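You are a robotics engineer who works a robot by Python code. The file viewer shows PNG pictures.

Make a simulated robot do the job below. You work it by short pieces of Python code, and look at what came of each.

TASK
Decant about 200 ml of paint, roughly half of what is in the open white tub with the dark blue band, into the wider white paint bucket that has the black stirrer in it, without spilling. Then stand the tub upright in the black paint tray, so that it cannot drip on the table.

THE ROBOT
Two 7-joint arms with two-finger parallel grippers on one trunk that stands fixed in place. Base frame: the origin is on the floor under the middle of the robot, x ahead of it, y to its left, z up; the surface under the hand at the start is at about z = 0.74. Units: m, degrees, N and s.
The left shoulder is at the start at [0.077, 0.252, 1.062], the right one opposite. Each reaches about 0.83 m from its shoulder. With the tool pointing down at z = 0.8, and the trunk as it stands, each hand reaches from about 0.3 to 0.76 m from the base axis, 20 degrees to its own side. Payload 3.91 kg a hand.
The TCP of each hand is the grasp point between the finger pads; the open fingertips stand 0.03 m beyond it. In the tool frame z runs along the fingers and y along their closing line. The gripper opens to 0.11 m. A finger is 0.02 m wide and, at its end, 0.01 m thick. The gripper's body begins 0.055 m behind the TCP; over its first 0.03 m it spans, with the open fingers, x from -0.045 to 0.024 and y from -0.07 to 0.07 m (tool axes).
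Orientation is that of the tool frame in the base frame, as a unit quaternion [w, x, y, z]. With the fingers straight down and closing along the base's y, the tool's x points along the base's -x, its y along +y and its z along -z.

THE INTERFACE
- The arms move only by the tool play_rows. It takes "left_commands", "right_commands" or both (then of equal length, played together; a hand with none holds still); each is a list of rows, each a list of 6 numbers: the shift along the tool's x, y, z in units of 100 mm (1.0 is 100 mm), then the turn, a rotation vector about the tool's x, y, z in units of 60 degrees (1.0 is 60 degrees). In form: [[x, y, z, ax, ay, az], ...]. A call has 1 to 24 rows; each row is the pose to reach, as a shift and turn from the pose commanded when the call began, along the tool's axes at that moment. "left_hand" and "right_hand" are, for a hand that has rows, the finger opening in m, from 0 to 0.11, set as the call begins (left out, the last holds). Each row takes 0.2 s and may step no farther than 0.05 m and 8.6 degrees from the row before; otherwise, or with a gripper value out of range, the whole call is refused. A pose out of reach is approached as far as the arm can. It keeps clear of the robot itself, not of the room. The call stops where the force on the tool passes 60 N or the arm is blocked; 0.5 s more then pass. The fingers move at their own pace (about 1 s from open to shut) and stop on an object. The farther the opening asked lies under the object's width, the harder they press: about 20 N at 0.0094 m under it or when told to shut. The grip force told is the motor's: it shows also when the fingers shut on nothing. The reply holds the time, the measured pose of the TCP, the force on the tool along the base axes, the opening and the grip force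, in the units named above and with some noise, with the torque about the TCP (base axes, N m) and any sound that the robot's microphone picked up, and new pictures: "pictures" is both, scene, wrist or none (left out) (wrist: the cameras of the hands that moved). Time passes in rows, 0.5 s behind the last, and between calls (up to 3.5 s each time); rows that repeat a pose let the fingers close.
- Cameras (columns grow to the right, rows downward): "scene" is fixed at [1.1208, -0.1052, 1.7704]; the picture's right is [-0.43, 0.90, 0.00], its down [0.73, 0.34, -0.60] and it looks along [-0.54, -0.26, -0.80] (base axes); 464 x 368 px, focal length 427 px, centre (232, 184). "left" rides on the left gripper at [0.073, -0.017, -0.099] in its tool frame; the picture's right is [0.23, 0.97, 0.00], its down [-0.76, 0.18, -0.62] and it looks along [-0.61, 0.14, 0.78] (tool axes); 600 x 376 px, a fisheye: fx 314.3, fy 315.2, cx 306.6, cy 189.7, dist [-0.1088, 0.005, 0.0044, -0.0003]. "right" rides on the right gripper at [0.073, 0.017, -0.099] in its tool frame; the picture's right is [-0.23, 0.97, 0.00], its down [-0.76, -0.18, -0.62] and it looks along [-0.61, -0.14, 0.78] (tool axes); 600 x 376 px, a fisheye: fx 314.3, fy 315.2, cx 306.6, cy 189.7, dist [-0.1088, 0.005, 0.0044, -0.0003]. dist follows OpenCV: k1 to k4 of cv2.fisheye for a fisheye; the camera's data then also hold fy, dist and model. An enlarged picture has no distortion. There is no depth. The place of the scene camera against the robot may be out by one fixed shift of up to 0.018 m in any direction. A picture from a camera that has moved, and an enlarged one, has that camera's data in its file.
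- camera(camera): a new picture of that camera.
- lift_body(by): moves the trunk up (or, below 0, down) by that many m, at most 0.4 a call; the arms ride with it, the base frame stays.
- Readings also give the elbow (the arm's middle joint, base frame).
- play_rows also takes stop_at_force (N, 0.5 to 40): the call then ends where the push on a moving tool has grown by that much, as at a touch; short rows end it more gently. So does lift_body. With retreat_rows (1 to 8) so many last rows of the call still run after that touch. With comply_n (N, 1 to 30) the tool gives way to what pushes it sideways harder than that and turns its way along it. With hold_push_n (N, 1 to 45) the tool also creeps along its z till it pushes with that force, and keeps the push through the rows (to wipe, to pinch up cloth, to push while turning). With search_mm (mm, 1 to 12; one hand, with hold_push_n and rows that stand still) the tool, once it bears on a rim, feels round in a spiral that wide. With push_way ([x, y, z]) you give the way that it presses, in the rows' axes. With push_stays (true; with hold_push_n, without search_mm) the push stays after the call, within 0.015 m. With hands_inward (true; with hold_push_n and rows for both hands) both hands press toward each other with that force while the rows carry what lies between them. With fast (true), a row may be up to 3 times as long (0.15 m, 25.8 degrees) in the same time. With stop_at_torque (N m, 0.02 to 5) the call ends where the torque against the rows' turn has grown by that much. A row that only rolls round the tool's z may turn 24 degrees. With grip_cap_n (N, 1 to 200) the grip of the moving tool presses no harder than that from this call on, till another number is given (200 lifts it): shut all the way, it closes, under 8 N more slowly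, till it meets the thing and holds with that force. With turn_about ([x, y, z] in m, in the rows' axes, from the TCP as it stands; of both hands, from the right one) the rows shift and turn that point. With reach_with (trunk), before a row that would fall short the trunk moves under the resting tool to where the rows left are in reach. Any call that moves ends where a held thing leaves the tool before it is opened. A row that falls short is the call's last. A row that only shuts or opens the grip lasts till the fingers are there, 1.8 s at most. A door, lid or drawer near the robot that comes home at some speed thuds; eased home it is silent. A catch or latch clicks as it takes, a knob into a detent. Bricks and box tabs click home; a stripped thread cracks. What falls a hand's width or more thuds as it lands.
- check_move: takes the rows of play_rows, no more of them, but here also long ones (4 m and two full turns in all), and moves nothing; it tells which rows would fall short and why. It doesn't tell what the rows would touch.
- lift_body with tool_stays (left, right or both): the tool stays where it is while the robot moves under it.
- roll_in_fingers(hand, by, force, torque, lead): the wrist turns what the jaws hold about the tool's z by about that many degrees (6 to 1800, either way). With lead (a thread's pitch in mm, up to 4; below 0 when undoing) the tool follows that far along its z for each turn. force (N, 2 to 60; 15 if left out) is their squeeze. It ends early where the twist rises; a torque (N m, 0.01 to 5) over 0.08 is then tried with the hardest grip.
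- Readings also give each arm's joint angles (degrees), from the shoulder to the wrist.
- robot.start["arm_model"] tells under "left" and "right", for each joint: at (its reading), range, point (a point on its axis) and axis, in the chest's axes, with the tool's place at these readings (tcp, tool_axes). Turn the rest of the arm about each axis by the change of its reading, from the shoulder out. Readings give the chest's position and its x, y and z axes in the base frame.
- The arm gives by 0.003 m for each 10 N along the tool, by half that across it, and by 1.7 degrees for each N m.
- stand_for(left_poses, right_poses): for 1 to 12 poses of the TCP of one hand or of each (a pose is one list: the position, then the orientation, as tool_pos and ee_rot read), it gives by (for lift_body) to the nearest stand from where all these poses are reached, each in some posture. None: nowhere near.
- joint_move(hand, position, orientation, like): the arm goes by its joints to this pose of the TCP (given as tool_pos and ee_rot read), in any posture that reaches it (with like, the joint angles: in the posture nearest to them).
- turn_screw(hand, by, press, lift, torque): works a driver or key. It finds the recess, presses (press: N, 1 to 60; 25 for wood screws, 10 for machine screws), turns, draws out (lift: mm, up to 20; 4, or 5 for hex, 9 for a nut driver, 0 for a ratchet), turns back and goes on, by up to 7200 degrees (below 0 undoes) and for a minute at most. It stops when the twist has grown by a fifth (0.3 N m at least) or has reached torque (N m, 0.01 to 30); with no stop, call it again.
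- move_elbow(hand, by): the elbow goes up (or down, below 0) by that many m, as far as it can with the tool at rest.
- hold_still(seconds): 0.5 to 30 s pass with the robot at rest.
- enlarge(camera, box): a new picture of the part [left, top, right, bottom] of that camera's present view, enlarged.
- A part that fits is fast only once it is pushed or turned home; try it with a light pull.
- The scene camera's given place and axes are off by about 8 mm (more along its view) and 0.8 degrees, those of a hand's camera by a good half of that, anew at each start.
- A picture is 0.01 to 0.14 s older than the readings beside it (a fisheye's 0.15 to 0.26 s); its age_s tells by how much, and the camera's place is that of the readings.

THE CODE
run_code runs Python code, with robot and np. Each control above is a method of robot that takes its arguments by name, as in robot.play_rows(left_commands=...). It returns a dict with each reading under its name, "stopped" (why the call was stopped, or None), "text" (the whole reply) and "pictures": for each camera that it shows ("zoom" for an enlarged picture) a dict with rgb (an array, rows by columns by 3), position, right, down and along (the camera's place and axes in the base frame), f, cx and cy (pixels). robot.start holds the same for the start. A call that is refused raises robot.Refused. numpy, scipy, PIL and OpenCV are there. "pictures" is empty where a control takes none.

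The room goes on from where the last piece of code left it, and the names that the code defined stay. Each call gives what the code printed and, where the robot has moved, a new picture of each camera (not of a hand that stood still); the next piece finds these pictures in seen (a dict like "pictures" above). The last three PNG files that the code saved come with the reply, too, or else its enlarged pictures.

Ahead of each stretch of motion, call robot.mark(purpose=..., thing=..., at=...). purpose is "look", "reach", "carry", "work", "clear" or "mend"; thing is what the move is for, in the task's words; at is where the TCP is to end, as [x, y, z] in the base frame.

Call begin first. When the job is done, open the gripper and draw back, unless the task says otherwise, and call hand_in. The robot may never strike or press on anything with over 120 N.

Request:
begin()

```text
The code runs in /workdir/runs/start0.
t: 0.0
left_tool_pos: [0.4299, -0.0372, 1.2114]
left_ee_rot: [0.0, -0.001, 1.0, 0.0]
left_contact_force: [0.1, -1.0, -0.5]
left_torque: [-0.03, 0.0, 0.02]
left_finger_gap: 0.1098
left_gripper_force: 0.1
left_joint angles: [159.4, 0.6, -79.0, 66.3, -57.9, 112.8, -103.9]
left_elbow: [0.3406, 0.2262, 1.2699]
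right_tool_pos: [0.3679, -0.412, 1.1214]
right_ee_rot: [0.0, 0.0, 1.0, 0.001]
right_contact_force: [0.2, -0.3, 0.0]
right_torque: [0.0, 0.01, 0.03]
right_finger_gap: 0.1103
right_gripper_force: 0.1
right_joint angles: [35.7, 120.5, 21.1, 110.1, 127.6, -99.8, 28.3]
right_elbow: [0.0944, -0.532, 1.2411]
trunk travel left (down, up): [-0.325, 0.189]
chest position: [0.0598, 0.001, 1.0732]
chest axes: [[0.8457, 0.0, -0.5337], [0.0, 1.0, 0.0], [0.5337, 0.0, 0.8457]]
at 0 s; pictures: scene, right, left
```

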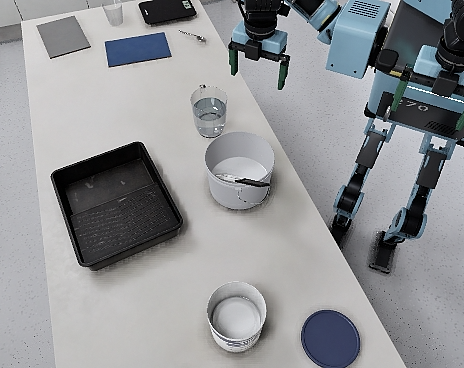

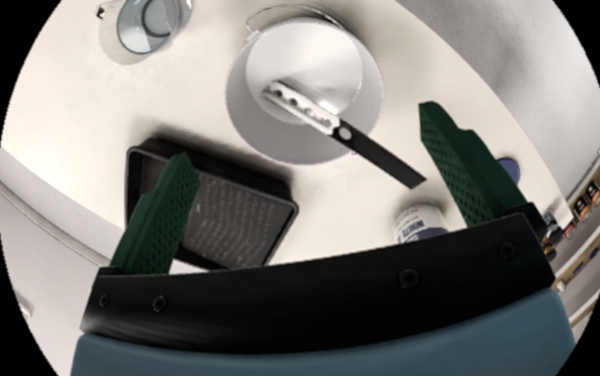

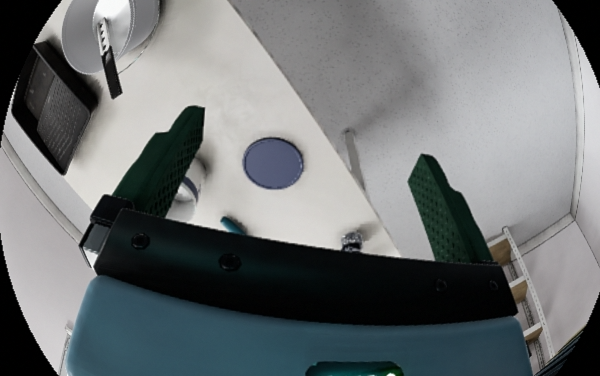

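```python
import numpy as np, json
from PIL import Image
st=robot.start
print(st.keys())
for k,v in st['pictures'].items():
    print(k,{a:b for a,b in v.items() if a!='rgb'})
print(st['arm_model'])
def zoom(cam,box,name):
    r=robot.enlarge(camera=cam,box=box)
    p=r['pictures']['zoom']
    Image.fromarray(p['rgb']).save(name)
    print(name,p['rgb'].shape,{a:b for a,b in p.items() if a!='rgb'})
    return p
z1=zoom('scene',[190,270,290,365],'z1.png')
z2=zoom('scene',[190,120,290,220],'z2.png')
z3=zoom('scene',[40,130,200,280],'z3.png')
```

```text
dict_keys(['stopped', 'text', 't', 'left_tool_pos', 'left_ee_rot', 'left_contact_force', 'left_torque', 'left_finger_gap', 'left_gripper_force', 'left_joint angles', 'left_elbow', 'right_tool_pos', 'right_ee_rot', 'right_contact_force', 'right_torque', 'right_finger_gap', 'right_gripper_force', 'right_joint angles', 'right_elbow', 'trunk travel left (down, up)', 'chest position', 'chest axes', 'pictures', 'arm_model'])
scene {'position': array([ 1.1208, -0.1052,  1.7704]), 'right': array([-0.428 ,  0.9038,  0.    ]), 'down': array([ 0.7253,  0.3435, -0.5966]), 'along': array([-0.5392, -0.2553, -0.8025]), 'f': 427.2, 'cx': 232.0, 'cy': 184.0, 'age_s': 0.109}
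right {'position': array([ 0.296 , -0.3935,  1.222 ]), 'right': array([ 0.2261,  0.9741, -0.    ]), 'down': array([ 0.7616, -0.1767,  0.6235]), 'along': array([ 0.6074, -0.1409, -0.7819]), 'f': 314.3, 'cx': 306.6, 'cy': 189.7, 'fy': 315.2, 'dist': array([-0.1088,  0.005 ,  0.0044, -0.0003]), 'model': 'fisheye', 'age_s': 0.206}
left {'position': array([ 0.3565, -0.054 ,  1.3109]), 'right': array([-0.2284,  0.9736, -0.0011]), 'down': array([0.7612, 0.1794, 0.6232]), 'along': array([ 0.6069,  0.1415, -0.7821]), 'f': 314.3, 'cx': 306.6, 'cy': 189.7, 'fy': 315.2, 'dist': array([-0.1088,  0.005 ,  0.0044, -0.0003]), 'model': 'fisheye', 'age_s': 0.227}
{'left': {'at': [159.41, 0.56, -79.01, 66.27, -57.95, 112.78, -103.87], 'range': [[-66.0, 170.0], [-23.0, 147.0], [-147.0, 147.0], [2.0, 144.0], [-164.0, 164.0], [-115.0, 115.0], [-172.0, 172.0]], 'point': [[0.02, 0.182, 0.0], [0.02, 0.252, 0.0], [0.0551, 0.253, 0.0935], [0.1318, 0.2258, 0.3138], [0.1417, 0.15, 0.3825], [0.1378, -0.0369, 0.4757], [0.1671, -0.0369, 0.4292]], 'axis': [[0.0, -1.0, 0.0], [-0.9361, 0.0, 0.3516], [-0.3516, -0.0098, -0.9361], [0.9196, -0.1907, -0.3434], [0.0188, 0.8946, -0.4464], [0.8206, 0.2413, 0.5181], [-0.5339, 0.0004, 0.8455]], 'slides': [False, False, False, False, False, False, False], 'tcp': [0.2392, -0.037, 0.3151], 'tool_axes': [[-0.8455, -0.0017, -0.5339], [-0.0012, 1.0, -0.0012], [0.5339, -0.0004, -0.8455]]}, 'right': {'at': [35.71, 120.52, 21.14, 110.07, 127.64, -99.77, 28.32], 'range': [[-66.0, 170.0], [-23.0, 147.0], [-147.0, 147.0], [2.0, 144.0], [-164.0, 164.0], [-115.0, 115.0], [-172.0, 172.0]], 'point': [[0.02, -0.182, 0.0], [0.02, -0.252, 0.0], [-0.0096, -0.338, 0.0412], [-0.0614, -0.5332, 0.1611], [-0.0006, -0.5096, 0.2406], [0.1337, -0.4119, 0.3673], [0.163, -0.4119, 0.3209]], 'axis':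 [[0.0, -1.0, 0.0], [-0.812, 0.0, -0.5837], [-0.2964, -0.8615, 0.4123], [-0.7618, 0.4736, 0.4419], [0.6427, 0.4677, 0.6068], [0.4013, -0.8802, 0.2533], [0.5341, 0.0002, -0.8454]], 'slides': [False, False, False, False, False, False, False], 'tcp': [0.2352, -0.4119, 0.2067], 'tool_axes': [[-0.8454, -0.0003, -0.5341], [-0.0003, 1.0, 0.0], [0.5341, 0.0002, -0.8454]]}}
z1.png (368, 464, 3) {'position': array([ 1.1208, -0.1052,  1.7704]), 'right': array([-0.428 ,  0.9038,  0.    ]), 'down': array([ 0.7253,  0.3435, -0.5966]), 'along': array([-0.5392, -0.2553, -0.8025]), 'f': 1654.6, 'cx': 201.0, 'cy': -333.1, 'age_s': 0.109}
z2.png (368, 464, 3) {'position': array([ 1.1208, -0.1052,  1.7704]), 'right': array([-0.428 ,  0.9038,  0.    ]), 'down': array([ 0.7253,  0.3435, -0.5966]), 'along': array([-0.5392, -0.2553, -0.8025]), 'f': 1571.9, 'cx': 202.6, 'cy': 235.5, 'age_s': 0.109}
z3.png (368, 464, 3) {'position': array([ 1.1208, -0.1052,  1.7704]), 'right': array([-0.428 ,  0.9038,  0.    ]), 'down': array([ 0.7253,  0.3435, -0.5966]), 'along': array([-0.5392, -0.2553, -0.8025]), 'f': 1047.9, 'cx': 506.8, 'cy': 132.5, 'age_s': 0.109}
at 0 s; pictures: z1.png, z2.png, z3.png
```

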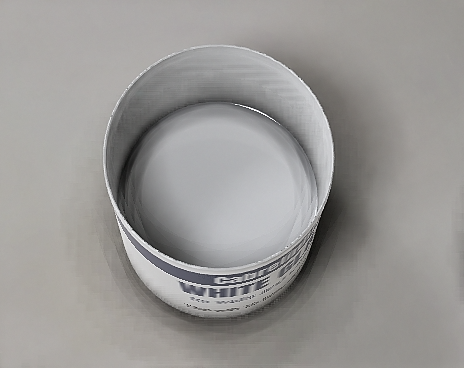

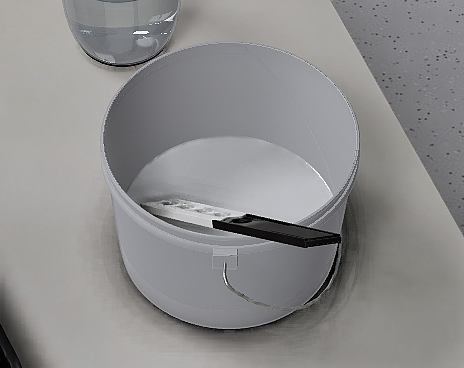

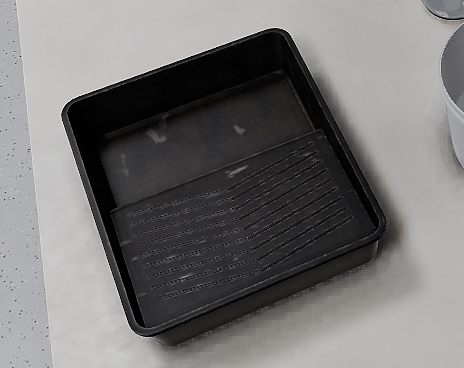

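```python
z4=zoom('right',[210,0,440,200],'z4.png')
z5=zoom('right',[100,110,320,290],'z5.png')
z6=zoom('left',[0,0,200,190],'z6.png')
```

```text
z4.png (600, 600, 3) {'position': array([ 0.296 , -0.3935,  1.222 ]), 'right': array([ 0.2261,  0.9741, -0.    ]), 'down': array([ 0.7616, -0.1767,  0.6235]), 'along': array([ 0.6074, -0.1409, -0.7819]), 'f': 617.0, 'cx': 242.9, 'cy': 541.8, 'age_s': 0.206}
z5.png (600, 600, 3) {'position': array([ 0.296 , -0.3935,  1.222 ]), 'right': array([ 0.2261,  0.9741, -0.    ]), 'down': array([ 0.7616, -0.1767,  0.6235]), 'along': array([ 0.6074, -0.1409, -0.7819]), 'f': 641.9, 'cx': 571.1, 'cy': 268.5, 'age_s': 0.206}
z6.png (600, 600, 3) {'position': array([ 0.3565, -0.054 ,  1.3109]), 'right': array([-0.2284,  0.9736, -0.0011]), 'down': array([0.7612, 0.1794, 0.6232]), 'along': array([ 0.6069,  0.1415, -0.7821]), 'f': 279.5, 'cx': 599.3, 'cy': 599.3, 'age_s': 0.227}
at 0 s; pictures: z4.png, z5.png, z6.png
```

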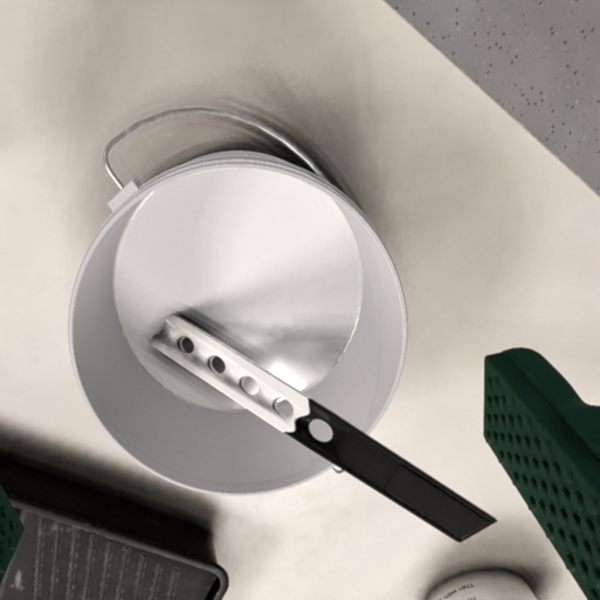

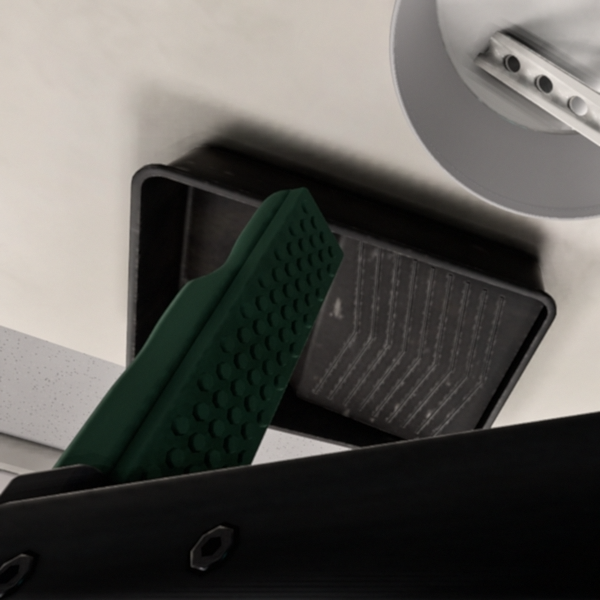

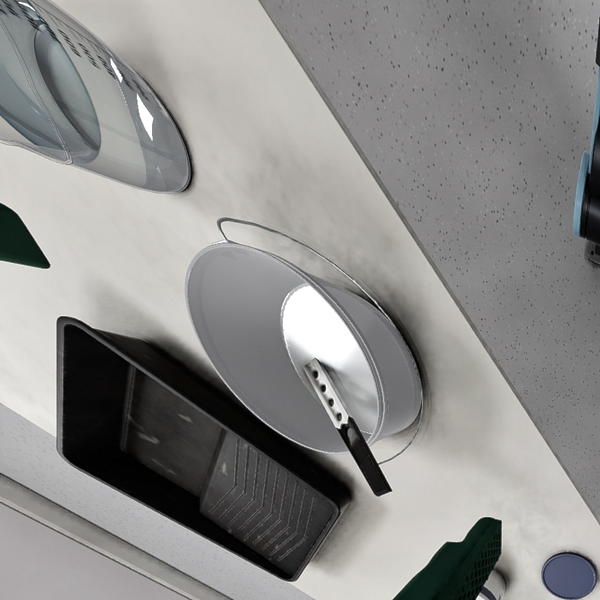

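```python
z7=zoom('right',[370,170,480,260],'z7.png')
z8=zoom('left',[140,130,320,260],'z8.png')
Image.fromarray(st['pictures']['scene']['rgb']).resize((1392,1104),Image.LANCZOS).save('s3.png')
```

```text
z7.png (600, 600, 3) {'position': array([ 0.296 , -0.3935,  1.222 ]), 'right': array([ 0.2261,  0.9741, -0.    ]), 'down': array([ 0.7616, -0.1767,  0.6235]), 'along': array([ 0.6074, -0.1409, -0.7819]), 'f': 1313.3, 'cx': -270.2, 'cy': 172.2, 'age_s': 0.206}
z8.png (600, 600, 3) {'position': array([ 0.3565, -0.054 ,  1.3109]), 'right': array([-0.2284,  0.9736, -0.0011]), 'down': array([0.7612, 0.1794, 0.6232]), 'along': array([ 0.6069,  0.1415, -0.7821]), 'f': 893.7, 'cx': 560.6, 'cy': 281.3, 'age_s': 0.227}
at 0 s; pictures: z7.png, z8.png, s3.png
```

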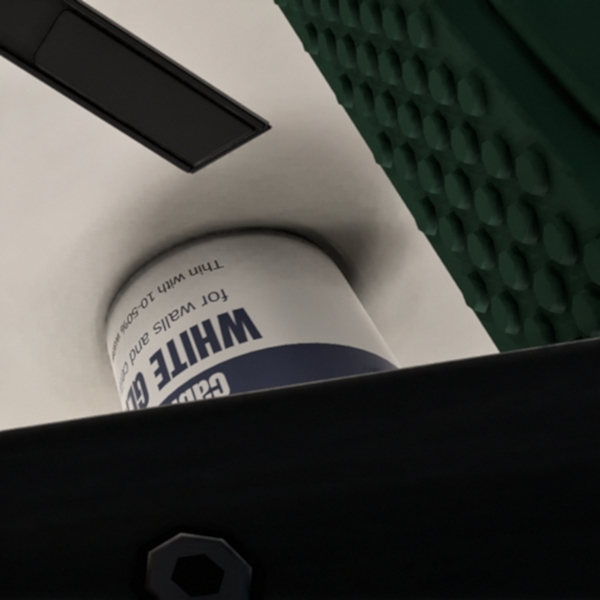

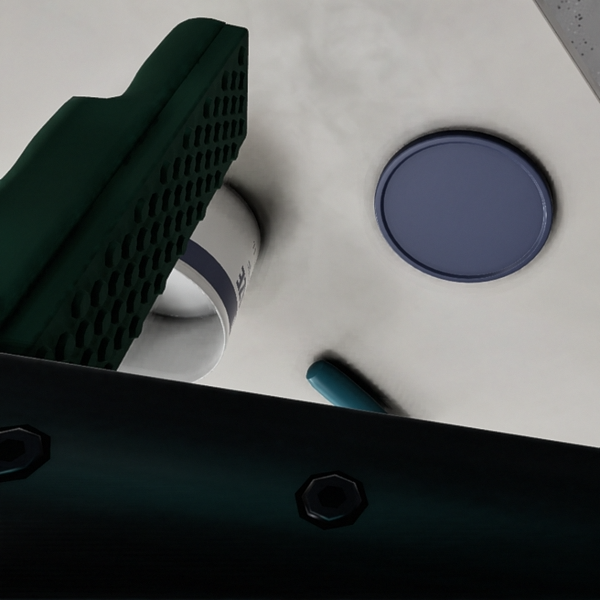

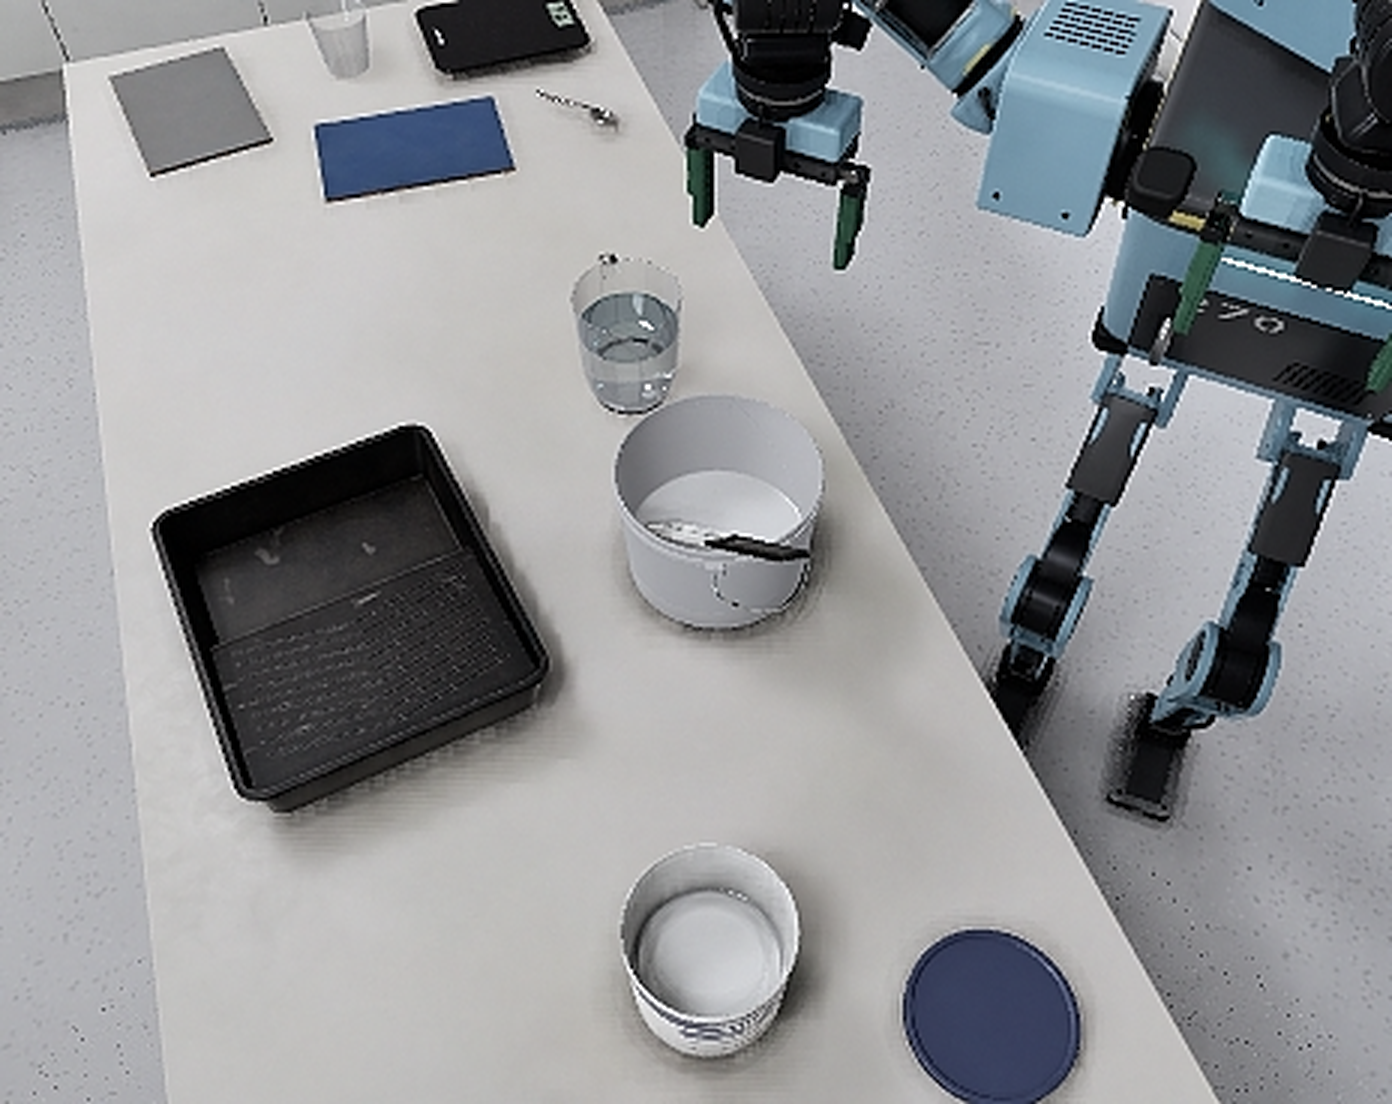

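```python
import cv2
from scipy.optimize import least_squares
from scipy.spatial.transform import Rotation as Rot
def ray(p,u,v):
    if p.get('model')=='fisheye':
        K=np.array([[p['f'],0,p['cx']],[0,p['fy'],p['cy']],[0,0,1]])
        x,y=cv2.fisheye.undistortPoints(np.array([[[u,v]]],float),K,np.array(p['dist']))[0,0]
    else:
        x=(u-p['cx'])/p['f'];y=(v-p['cy'])/p['f']
    d=p['along']+x*p['right']+y*p['down']
    return d/np.linalg.norm(d)
def onz(p,u,v,z):
    d=ray(p,u,v);return p['position']+d*(z-p['position'][2])/d[2]
def proj(p,X):
    X=np.atleast_2d(X)-p['position']
    a=X@p['right'];b=X@p['down'];c=X@p['along']
    if p.get('model')=='fisheye':
        r=np.hypot(a,b);th=np.arctan2(r,c);k=p['dist']
        td=th*(1+k[0]*th**2+k[1]*th**4+k[2]*th**6+k[3]*th**8)
        return np.c_[p['cx']+p['f']*td*a/r,p['cy']+p['fy']*td*b/r]
    return np.c_[p['cx']+p['f']*a/c,p['cy']+p['f']*b/c]
def tri(obs):
    A=np.zeros((3,3));b=np.zeros(3)
    for p,u,v in obs:
        d=ray(p,u,v);M=np.eye(3)-np.outer(d,d);A+=M;b+=M@p['position']
    X=np.linalg.solve(A,b)
    return X,[np.round(proj(p,X)[0]-[u,v],1) for p,u,v in obs]
def circ(p,pts,z):
    P=np.array([onz(p,u,v,z)[:2] for u,v in pts])
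    r=least_squares(lambda q:np.hypot(*(P-q[:2]).T)-q[2],[*P.mean(0),0.05])
    return np.round(r.x,4),np.round(np.abs(r.fun).max(),4)
def up(p,name,s=2,crop=None):
    im=Image.fromarray(p['rgb']); im=im.resize((im.width*s,im.height*s),Image.BICUBIC); im.save(name)
up(z1,'a.png',3);up(z2,'b.png',3);up(z3,'c.png',3)
```

```text
at 0 s; pictures: a.png, b.png, c.png
```

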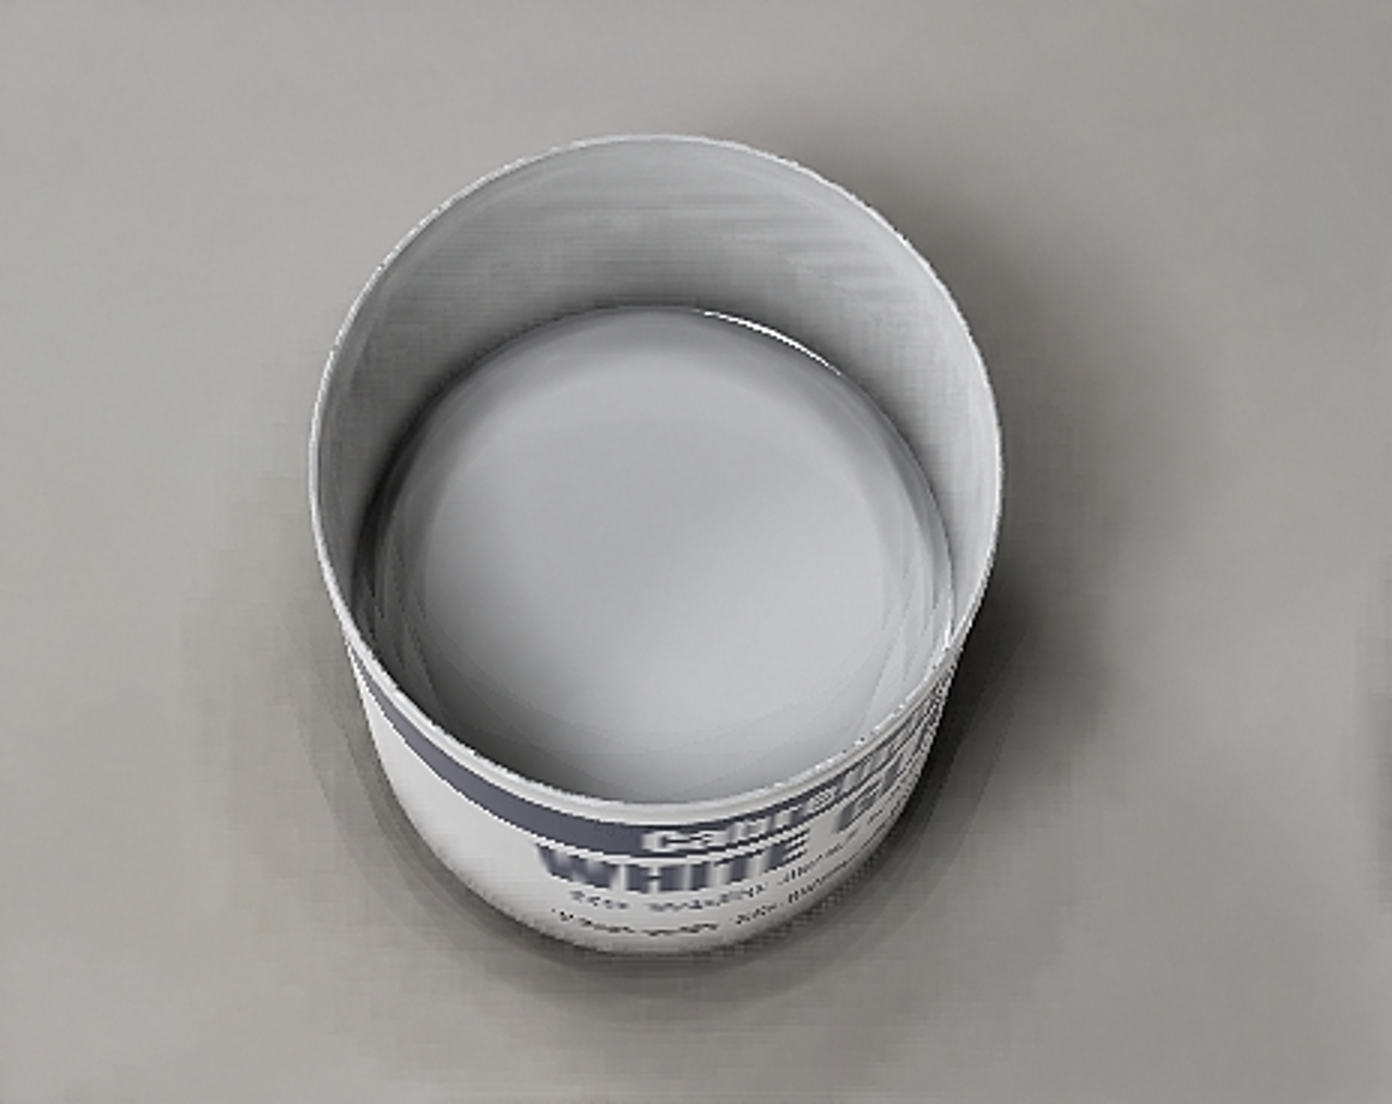

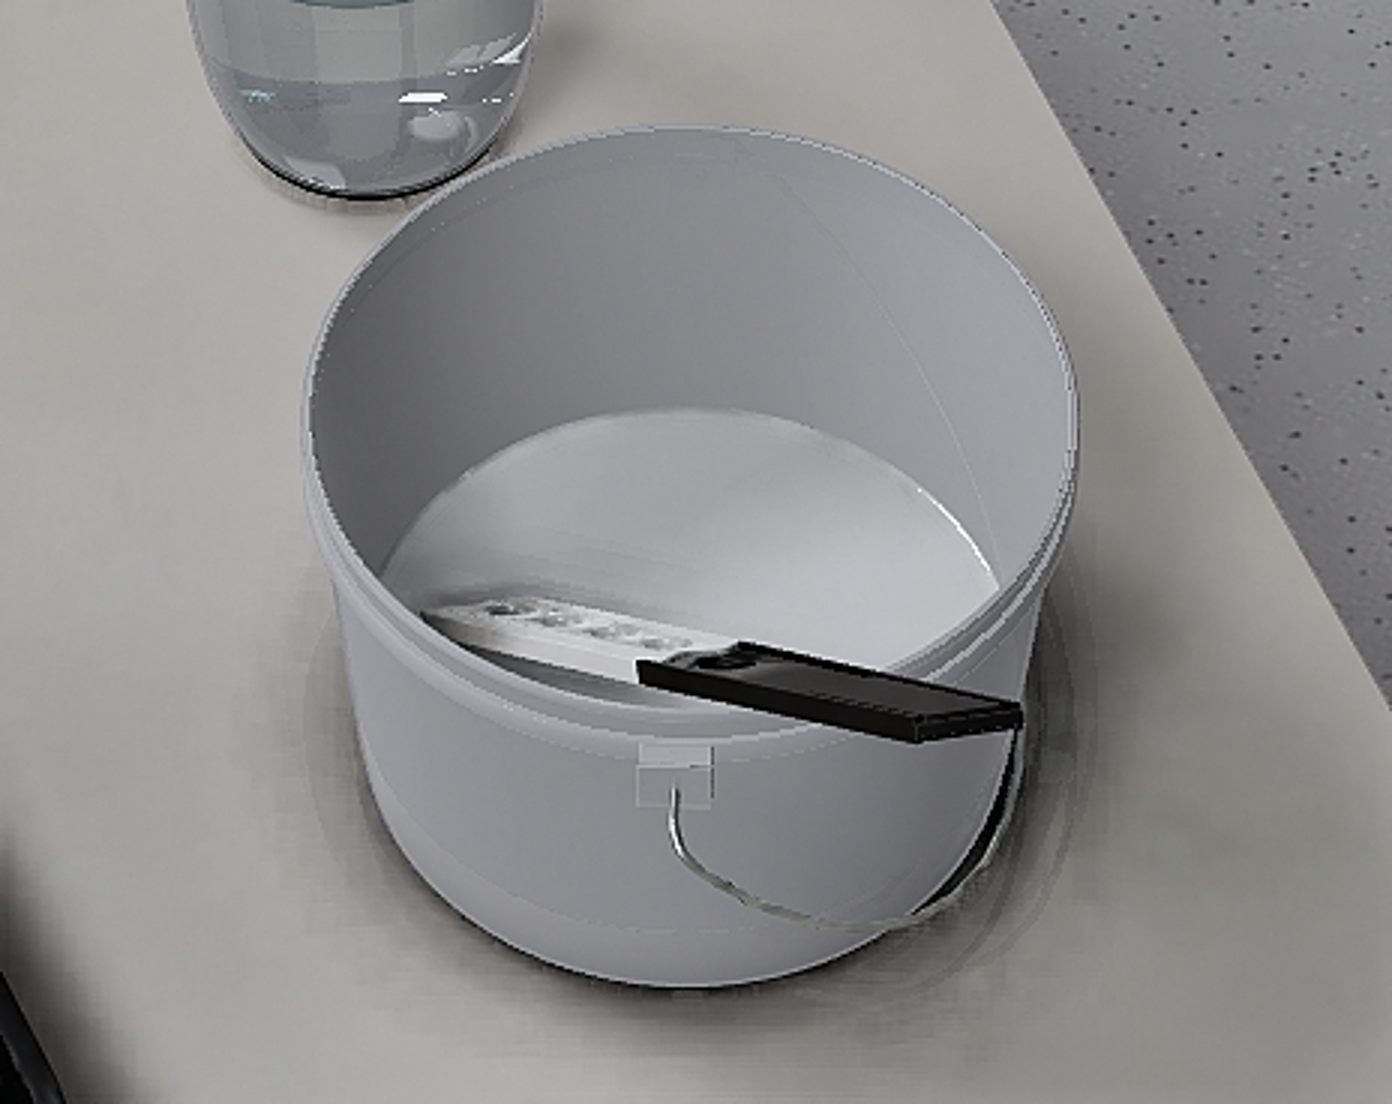

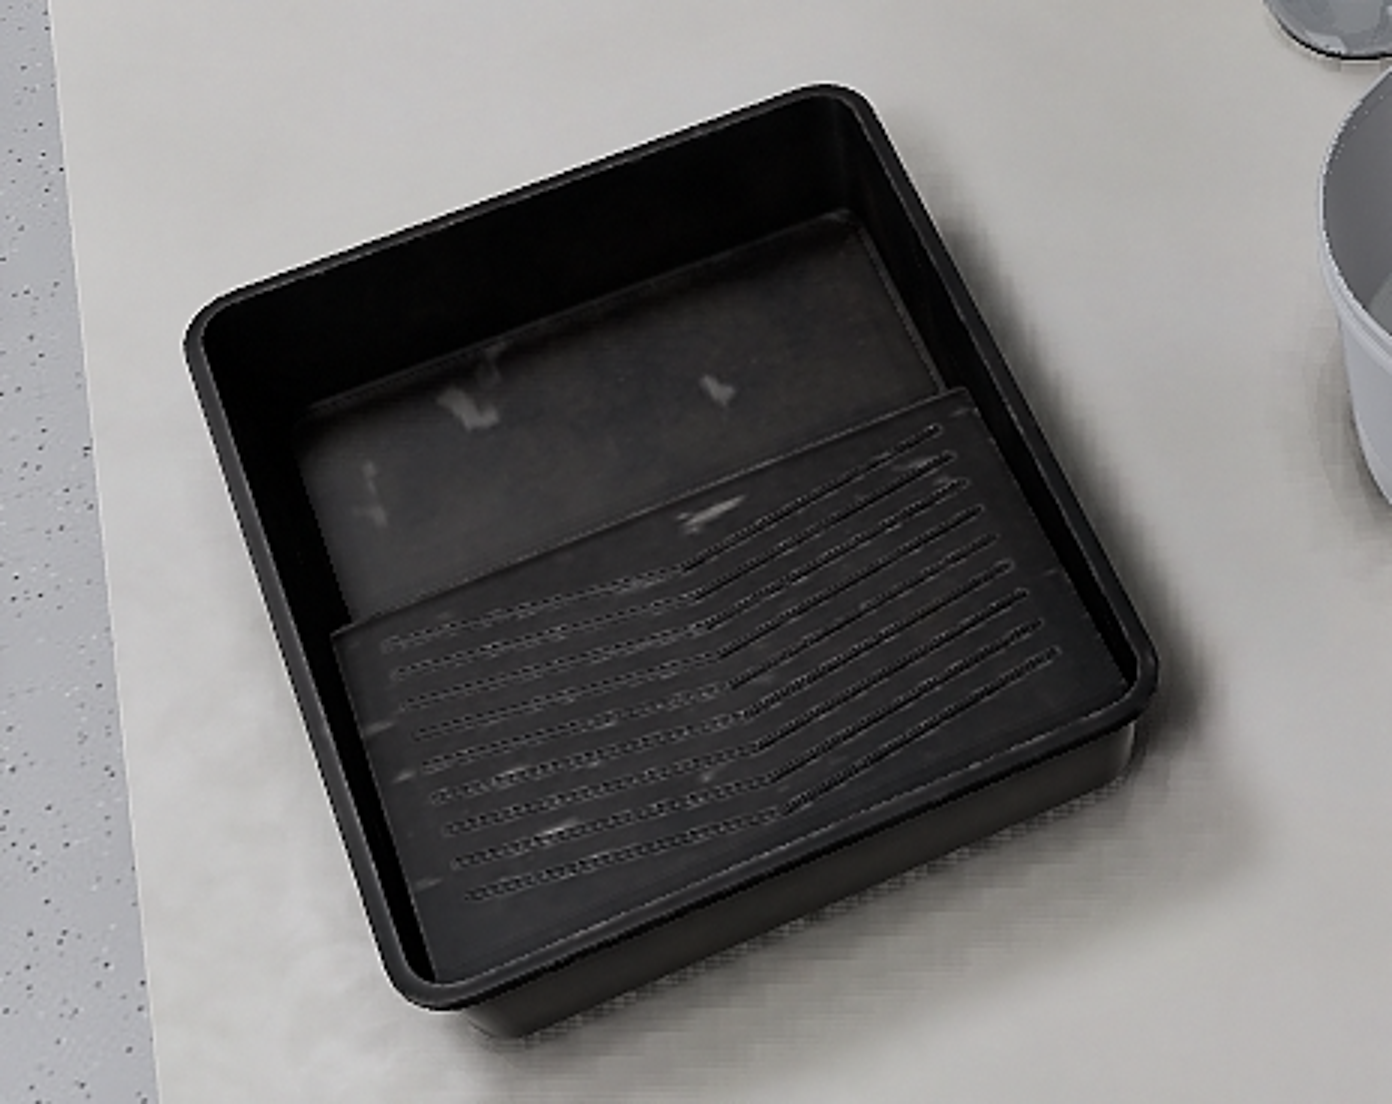

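```python
S=lambda L:[(u/3,v/3) for u,v in L]
tub_rim=S([(655,134),(480,180),(380,265),(310,470),(345,620),(470,760),(655,808),(850,750),(965,620),(1003,470),(915,245),(800,165)])
tub_base=S([(655,957),(520,920),(410,822),(800,915),(900,828)])
tub_liq=S([(655,305),(520,335),(430,400),(360,560),(790,338),(880,412),(950,570)])
print('tub base',circ(z1,tub_base,0.74))
for z in (0.80,0.82,0.84,0.85,0.86,0.87,0.88): print(z,'rim',circ(z1,tub_rim,z))
for z in (0.76,0.77,0.78,0.79,0.80): print(z,'liq',circ(z1,tub_liq,z))
bk_rim=S([(695,124),(500,165),(375,255),(305,420),(335,540),(480,665),(660,712),(880,672),(1040,540),(1078,420),(1010,240),(880,160)])
bk_base=S([(690,988),(520,950),(400,835),(860,950)])
print('bk base',circ(z2,bk_base,0.74))
bk_rim4=[(235,152),(130,198),(68,325),(110,437),(235,494),(345,455),(408,330),(360,210)]
bk_rim6=[(185,290),(207,247),(260,258),(340,315),(385,410),(345,452),(270,425),(215,370)]
for z in (0.82,0.84,0.85,0.86,0.87,0.88): print(z,'bk rim',circ(z2,bk_rim,z),circ(z4,bk_rim4,z),circ(z6,bk_rim6,z))
# stirrer tip corners
print(tri([(z2,918/3,718/3),(z4,460,541),(z6,377,496)]))
print(tri([(z2,1020/3,705/3),(z4,496,520),(z6,392,491)]))
print(tri([(z2,640/3,662/3),(z4,288,433),(z6,338,428)]))
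print(tri([(z2,425/3,613/3),(z4,152,345),(z6,304,369)]))
# lid
lid8=[(465,130),(376,205),(470,282),(553,208),(405,150),(530,160),(400,255),(530,258)]
sc=st['pictures']['scene']
lids=S([(985,930),(904,1010),(1080,1020),(930,950),(1050,955),(925,1070),(1060,1080)])
for z in (0.73,0.74,0.75,0.76): print(z,circ(z8,lid8,z),circ(sc,lids,z))
# tray
print('tray')
print(tri([(z3,850/3,92/3),(z5,140,170),(z6,60,319)]))
print(tri([(z3,1150/3,700/3),(z5,553,298),(z6,340,508)]))
print(tri([(z3,195/3,315/3),(z6,58,452)]))
print(tri([(z3,410/3,1000/3),(z6,294,580)]))
print('blob',tri([(z3,712/3,513/3),(z5,337,309),(z6,224,470)]))
print('blob',tri([(z3,718/3,390/3),(z6,186,424)]))
print('blob',tri([(z3,470/3,410/3),(z6,147,438)]))
print('ramp',tri([(z3,335/3,632/3),(z6,200,508)]),tri([(z3,965/3,388/3),(z6,226,428)]))
```

```text
tub base (array([ 0.8088, -0.2409,  0.0613]), np.float64(0.0005))
0.8 rim (array([ 0.7923, -0.2491,  0.0691]), np.float64(0.0007))
0.82 rim (array([ 0.7991, -0.2461,  0.0677]), np.float64(0.0007))
0.84 rim (array([ 0.8059, -0.2432,  0.0663]), np.float64(0.0006))
0.85 rim (array([ 0.8093, -0.2417,  0.0656]), np.float64(0.0006))
0.86 rim (array([ 0.8126, -0.2402,  0.0648]), np.float64(0.0006))
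0.87 rim (array([ 0.816 , -0.2387,  0.0641]), np.float64(0.0006))
0.88 rim (array([ 0.8194, -0.2372,  0.0634]), np.float64(0.0006))
0.76 liq (array([ 0.8041, -0.2438,  0.0609]), np.float64(0.0005))
0.77 liq (array([ 0.8072, -0.2424,  0.0603]), np.float64(0.0005))
0.78 liq (array([ 0.8103, -0.241 ,  0.0597]), np.float64(0.0005))
0.79 liq (array([ 0.8135, -0.2396,  0.0591]), np.float64(0.0005))
0.8 liq (array([ 0.8166, -0.2383,  0.0585]), np.float64(0.0005))
bk base (array([ 0.4249, -0.4106,  0.0855]), np.float64(0.0004))
0.82 bk rim (array([ 0.3827, -0.43  ,  0.1016]), np.float64(0.0027)) (array([ 0.4503, -0.4328,  0.1126]), np.float64(0.0023)) (array([ 0.4426, -0.4598,  0.1061]), np.float64(0.0056))
0.84 bk rim (array([ 0.3982, -0.4232,  0.0995]), np.float64(0.0026)) (array([ 0.4427, -0.4309,  0.107 ]), np.float64(0.0022)) (array([ 0.4391, -0.4432,  0.1018]), np.float64(0.0053))
0.85 bk rim (array([ 0.406 , -0.4197,  0.0984]), np.float64(0.0026)) (array([ 0.4388, -0.4299,  0.1042]), np.float64(0.0021)) (array([ 0.4374, -0.435 ,  0.0997]), np.float64(0.0052))
0.86 bk rim (array([ 0.4138, -0.4163,  0.0974]), np.float64(0.0026)) (array([ 0.435 , -0.4289,  0.1014]), np.float64(0.0021)) (array([ 0.4356, -0.4267,  0.0975]), np.float64(0.0051))
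0.87 bk rim (array([ 0.4215, -0.4129,  0.0963]), np.float64(0.0026)) (array([ 0.4311, -0.428 ,  0.0986]), np.float64(0.002)) (array([ 0.4339, -0.4184,  0.0953]), np.float64(0.005))
0.88 bk rim (array([ 0.4293, -0.4095,  0.0952]), np.float64(0.0025)) (array([ 0.4273, -0.427 ,  0.0958]), np.float64(0.002)) (array([ 0.4321, -0.4102,  0.0932]), np.float64(0.0049))
(array([ 0.54109159, -0.31250381,  0.94039283]), [array([-10.8,   1.5]), array([14.6, -4.8]), array([-2.3, -1.4])])
(array([ 0.52955676, -0.29256639,  0.94090042]), [array([-9.9,  3.1]), array([15.3, -5.2]), array([-3. , -1.5])])
(array([ 0.49412965, -0.40076643,  0.85643415]), [array([-9.3,  0.1]), array([12.1, -6. ]), array([-2.9, -1.2])])
(array([ 0.44612266, -0.48737787,  0.77364825]), [array([-9.7, -1.2]), array([12.9, -4.8]), array([-3.5, -2.6])])
0.73 (array([ 0.7561, -0.0381,  0.0696]), np.float64(0.002)) (array([ 0.7362, -0.0262,  0.0698]), np.float64(0.0027))
0.74 (array([ 0.7492, -0.0384,  0.0684]), np.float64(0.002)) (array([ 0.7399, -0.0269,  0.0691]), np.float64(0.0026))
0.75 (array([ 0.7423, -0.0386,  0.0672]), np.float64(0.0019)) (array([ 0.7436, -0.0277,  0.0684]), np.float64(0.0026))
0.76 (array([ 0.7354, -0.0389,  0.066 ]), np.float64(0.0019)) (array([ 0.7473, -0.0284,  0.0678]), np.float64(0.0026))
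tray
(array([ 0.45330754, -0.73248794,  0.816943  ]), [array([-5.9, -4.8]), array([20. , -3.1]), array([-6.9, -4.6])])
(array([ 0.65008925, -0.48270508,  0.80055015]), [array([-6.3, -1. ]), array([10.2, -3.4]), array([-2.5, -1.5])])
(array([ 0.65502346, -0.90086568,  0.80033624]), [array([-0., -0.]), array([ 0. , -0.1])])
(array([ 0.85823937, -0.64142689,  0.79716757]), [array([1.9, 2.9]), array([-2.4, -0.3])])
blob (array([ 0.63602798, -0.68456017,  0.77716673]), [array([-5.1, -2.1]), array([11.3, -4.9]), array([-4.9, -1.5])])
blob (array([ 0.57639607, -0.71901079,  0.7593751 ]), [array([0.2, 0.4]), array([-0.6, -0.2])])
blob (array([ 0.62134795, -0.8111556 ,  0.74901996]), [array([-0.2, -0.4]), array([0.5, 0.1])])
ramp (array([ 0.73680704, -0.78195235,  0.76419261]), [array([0.4, 0.7]), array([-0.8, -0.2])]) (array([ 0.55355311, -0.61235785,  0.79733257]), [array([-0.6, -1.2]), array([1.6, 0.5])])
at 0 s; pictures: none, as the robot has not moved
```

```python
def q2R(q): return Rot.from_quat([q[1],q[2],q[3],q[0]]).as_matrix()
def R2q(R):
    x,y,z,w=Rot.from_matrix(R).as_quat();return [float(w),float(x),float(y),float(z)]
def toolR(az,tilt,sgn):
    # az: azimuth of lip direction L; tilt: top leans toward L; tool y = sgn*L when upright
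    L=np.array([np.cos(np.radians(az)),np.sin(np.radians(az)),0]);Z=np.array([0,0,1.])
    t=np.radians(tilt);upv=np.sin(t)*L+np.cos(t)*Z;l=np.cos(t)*L-np.sin(t)*Z
    z=-upv;y=sgn*l;x=np.cross(y,z);return np.c_[x,y,z]
def pose(p,R): return [float(a) for a in p]+R2q(R)
for sgn in (1,-1):
    for az in (0,-20,20):
        L=np.array([np.cos(np.radians(az)),np.sin(np.radians(az)),0])
        p=np.array([0.812,-0.25,0.825])-0.064*L
        r=robot.stand_for(right_poses=[pose(p,toolR(az,-2.2,sgn)),pose(p+[0,0,0.08],toolR(az,-2.2,sgn))])
        print(sgn,az,r['text'])
    L=np.array([np.cos(np.radians(-42)),np.sin(np.radians(-42)),0])
    p=np.array([0.6,-0.77,0.83])-0.064*L
    print('tray',robot.stand_for(right_poses=[pose(p,toolR(-42,-2.2,sgn)),pose(p+[0,0,0.09],toolR(-42,-2.2,sgn))])['text'])
print('jug base',onz(sc,637/3,390/3,0.74),'edge',onz(sc,604/3,0,0.74),onz(sc,1218/3,1103/3,0.74))
```

```text
1 0 by: None
1 -20 by: None
1 20 by: None
tray by: None
-1 0 by: None
-1 -20 by: None
-1 20 by: None
tray by: None
jug base [ 0.25466236 -0.58749907  0.74      ] edge [-0.42964445 -0.98939243  0.74      ] [0.72995073 0.14826763 0.74      ]
at 0 s; pictures: scene
```

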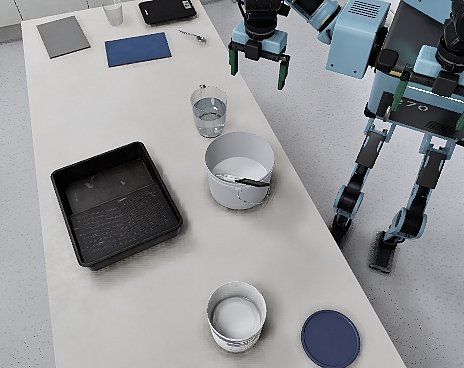

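```python
AM=st['arm_model']
CP=np.array(st['chest position']);CA=np.array(st['chest axes']).T
def fk(qd,hand='right',cp=None,ca=None,full=False):
    m=AM[hand];cp=CP if cp is None else cp;ca=CA if ca is None else ca
    R=np.eye(3);t=np.zeros(3);pts=[]
    for i in range(7):
        a=np.array(m['axis'][i]);a/=np.linalg.norm(a);p=np.array(m['point'][i])
        pts.append(cp+ca@(R@p+t))
        Ri=Rot.from_rotvec(a*np.radians(qd[i]-m['at'][i])).as_matrix()
        t=R@(p-Ri@p)+t;R=R@Ri
    P=cp+ca@(R@np.array(m['tcp'])+t);RR=ca@R@np.array(m['tool_axes']).T
    return (P,RR,pts) if full else (P,RR)
P,RR,pts=fk(AM['right']['at'],full=True);print(P,RR.round(3),np.round(pts,3))
P,RR,pts=fk([0,0,0,2,0,0,0],full=True);print(P,RR.round(3),np.round(pts,3),np.linalg.norm(pts[5]-pts[1]))
for x in (0.66,0.68,0.70,0.71,0.72,0.73,0.74,0.75):
    print(x,[robot.stand_for(right_poses=[pose([x,-0.25,z],toolR(0,0,1))])['text'] for z in (0.78,0.825,0.86,0.9)])
for t in (-5,-10,-15,-20,-30):
    print(t,[robot.stand_for(right_poses=[pose([0.748,-0.25,z],toolR(0,t,1))])['text'] for z in (0.78,0.825,0.86,0.9)])
```

```text
[ 0.36902443 -0.4109      1.12247995] [[-1. -0.  0.]
 [-0.  1.  0.]
 [-0.  0. -1.]] [[ 0.077 -0.181  1.063]
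 [ 0.077 -0.251  1.063]
 [ 0.074 -0.337  1.113]
 [ 0.094 -0.532  1.242]
 [ 0.188 -0.509  1.277]
 [ 0.369 -0.411  1.312]
 [ 0.369 -0.411  1.258]]
[-0.35202847 -0.25103666  0.3507015 ] [[-0.864 -0.    -0.504]
 [-0.     1.    -0.   ]
 [ 0.504 -0.    -0.864]] [[ 0.077 -0.181  1.063]
 [ 0.077 -0.251  1.063]
 [ 0.023 -0.251  0.978]
 [-0.076 -0.251  0.765]
 [-0.151 -0.251  0.695]
 [-0.256 -0.251  0.515]
 [-0.284 -0.251  0.467]] 0.6410071467334015
0.66 ['by: -0.2', 'by: -0.2', 'by: -0.1', 'by: 0.0']
0.68 ['by: -0.2', 'by: -0.2', 'by: -0.1', 'by: -0.1']
0.7 ['by: -0.2', 'by: -0.2', 'by: -0.2', 'by: None']
0.71 ['by: -0.2', 'by: -0.2', 'by: None', 'by: None']
0.72 ['by: -0.2', 'by: None', 'by: None', 'by: None']
0.73 ['by: None', 'by: None', 'by: None', 'by: None']
0.74 ['by: None', 'by: None', 'by: None', 'by: None']
0.75 ['by: None', 'by: None', 'by: None', 'by: None']
-5 ['by: None', 'by: None', 'by: None', 'by: None']
-10 ['by: -0.2', 'by: -0.2', 'by: None', 'by: None']
-15 ['by: -0.2', 'by: -0.2', 'by: -0.1', 'by: None']
-20 ['by: -0.2', 'by: -0.2', 'by: -0.1', 'by: -0.1']
-30 ['by: -0.2', 'by: -0.2', 'by: -0.2', 'by: -0.1']
at 0 s; pictures: scene
```

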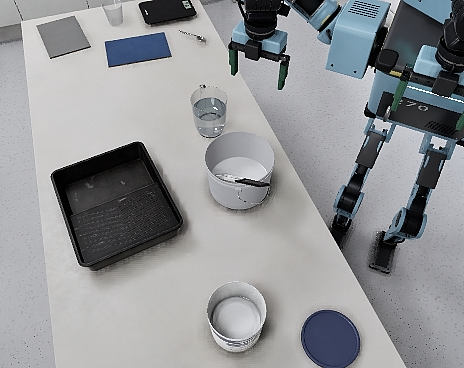

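```python
def rel(P0,R0,P,R):
    return [float(a) for a in R0.T@(np.array(P)-P0)*10]+[float(a) for a in np.degrees(Rot.from_matrix(R0.T@R).as_rotvec())/60]
P0=np.array(st['right_tool_pos']);R0=q2R(st['right_ee_rot'])
for sgn in (1,-1):
  for x,z,t in ((0.748,0.825,-2.2),(0.755,0.825,-2.2),(0.74,0.825,-2.2),(0.748,0.89,-2.2),(0.748,0.825,-6)):
    r=robot.check_move(right_commands=[rel(P0,R0,[x,-0.25,z],toolR(0,t,sgn))])
    print(sgn,x,z,t,r['text'])
print(r.keys())
```

```text
1 0.748 0.825 -2.2 right hand would fall short: row 1 (row 1: joint 2 at its end (1 is at the shoulder); short by 0.12 m and 21.0 degrees; the last pose is in reach with the trunk moved by -0.15 m; with reach_with the robot looks for a place from which the rows are in reach)
1 0.755 0.825 -2.2 right hand would fall short: row 1 (row 1: joint 2 at its end (1 is at the shoulder); short by 0.126 m and 22.0 degrees; the last pose is in reach with the trunk moved by -0.2 m; with reach_with the robot looks for a place from which the rows are in reach)
1 0.74 0.825 -2.2 right hand would fall short: row 1 (row 1: joint 2 at its end (1 is at the shoulder); short by 0.11 m and 19.0 degrees; the last pose is in reach with the trunk moved by -0.1 m; with reach_with the robot looks for a place from which the rows are in reach)
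1 0.748 0.89 -2.2 right hand would fall short: row 1 (row 1: joint 2 at its end (1 is at the shoulder); short by 0.115 m and 21.0 degrees; no clear posture reaches the last pose from here; it does with the tool turned by [0.0, -30.0, 0.0] degrees about the base axes; with reach_with the robot looks for a place from which the rows are in reach)
1 0.748 0.825 -6 right hand would fall short: row 1 (row 1: joint 2 at its end (1 is at the shoulder); short by 0.107 m and 19.0 degrees; the last pose is in reach with the trunk moved by -0.05 m; with reach_with the robot looks for a place from which the rows are in reach)
-1 0.748 0.825 -2.2 right hand would fall short: row 1 (row 1: joint 2 at its end (1 is at the shoulder); short by 0.12 m and 21.0 degrees; the last pose is in reach with the trunk moved by -0.15 m; with reach_with the robot looks for a place from which the rows are in reach)
-1 0.755 0.825 -2.2 right hand would fall short: row 1 (row 1: joint 2 at its end (1 is at the shoulder); short by 0.128 m and 22.0 degrees; the last pose is in reach with the trunk moved by -0.2 m; with reach_with the robot looks for a place from which the rows are in reach)
-1 0.74 0.825 -2.2 right hand would fall short: row 1 (row 1: joint 2 at its end (1 is at the shoulder); short by 0.112 m and 20.0 degrees; the last pose is in reach with the trunk moved by -0.1 m; with reach_with the robot looks for a place from which the rows are in reach)
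-1 0.748 0.89 -2.2 right hand would fall short: row 1 (row 1: joint 2 at its end (1 is at the shoulder); short by 0.116 m and 22.0 degrees; no clear posture reaches the last pose from here; it does with the tool turned by [0.0, -30.0, 0.0] degrees about the base axes; with reach_with the robot looks for a place from which the rows are in reach)
-1 0.748 0.825 -6 right hand would fall short: row 1 (row 1: joint 2 at its end (1 is at the shoulder); short by 0.109 m and 19.0 degrees; the last pose is in reach with the trunk moved by -0.05 m; with reach_with the robot looks for a place from which the rows are in reach)
dict_keys(['stopped', 'text', 'right hand would fall short', 'pictures'])
at 0 s; pictures: scene
```

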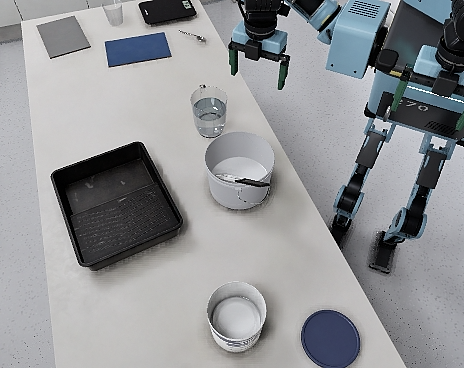

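```python
import re,time
def probe(p,R):
    t=robot.check_move(right_commands=[rel(P0,R0,p,R)])['text']
    m=re.search(r'trunk moved by (\S+) m',t)
    if m: return m.group(1)
    if 'no clear posture' in t: return 'X'
    return t[-200:]
t0=time.time()
for z in (0.825,0.78,0.70):
    print(z,[(x,probe([x,-0.25,z],toolR(0,0,1))) for x in (0.715,0.725,0.735,0.745,0.75,0.755,0.76,0.765,0.775,0.785,0.80)])
print(time.time()-t0)
```

```text
0.825 [(0.715, 't 2 at its end (1 is at the shoulder); short by 0.09 m and 17.0 degrees; another posture of the arm reaches the last pose; with reach_with the robot looks for a place from which the rows are in reach)'), (0.725, '-0.05'), (0.735, '-0.1'), (0.745, '-0.2'), (0.75, 'X'), (0.755, 'X'), (0.76, 'X'), (0.765, 'X'), (0.775, 'X'), (0.785, 'X'), (0.8, 'X')]
0.78 [(0.715, '-0.05'), (0.725, '-0.05'), (0.735, '-0.1'), (0.745, '-0.15'), (0.75, '-0.2'), (0.755, '-0.2'), (0.76, '-0.25'), (0.765, 'X'), (0.775, 'X'), (0.785, 'X'), (0.8, 'X')]
0.7 [(0.715, '-0.05'), (0.725, '-0.1'), (0.735, '-0.15'), (0.745, '-0.15'), (0.75, '-0.15'), (0.755, '-0.2'), (0.76, '-0.2'), (0.765, '-0.2'), (0.775, '-0.25'), (0.785, 'X'), (0.8, 'X')]
25.742103576660156
at 0 s; pictures: scene
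```

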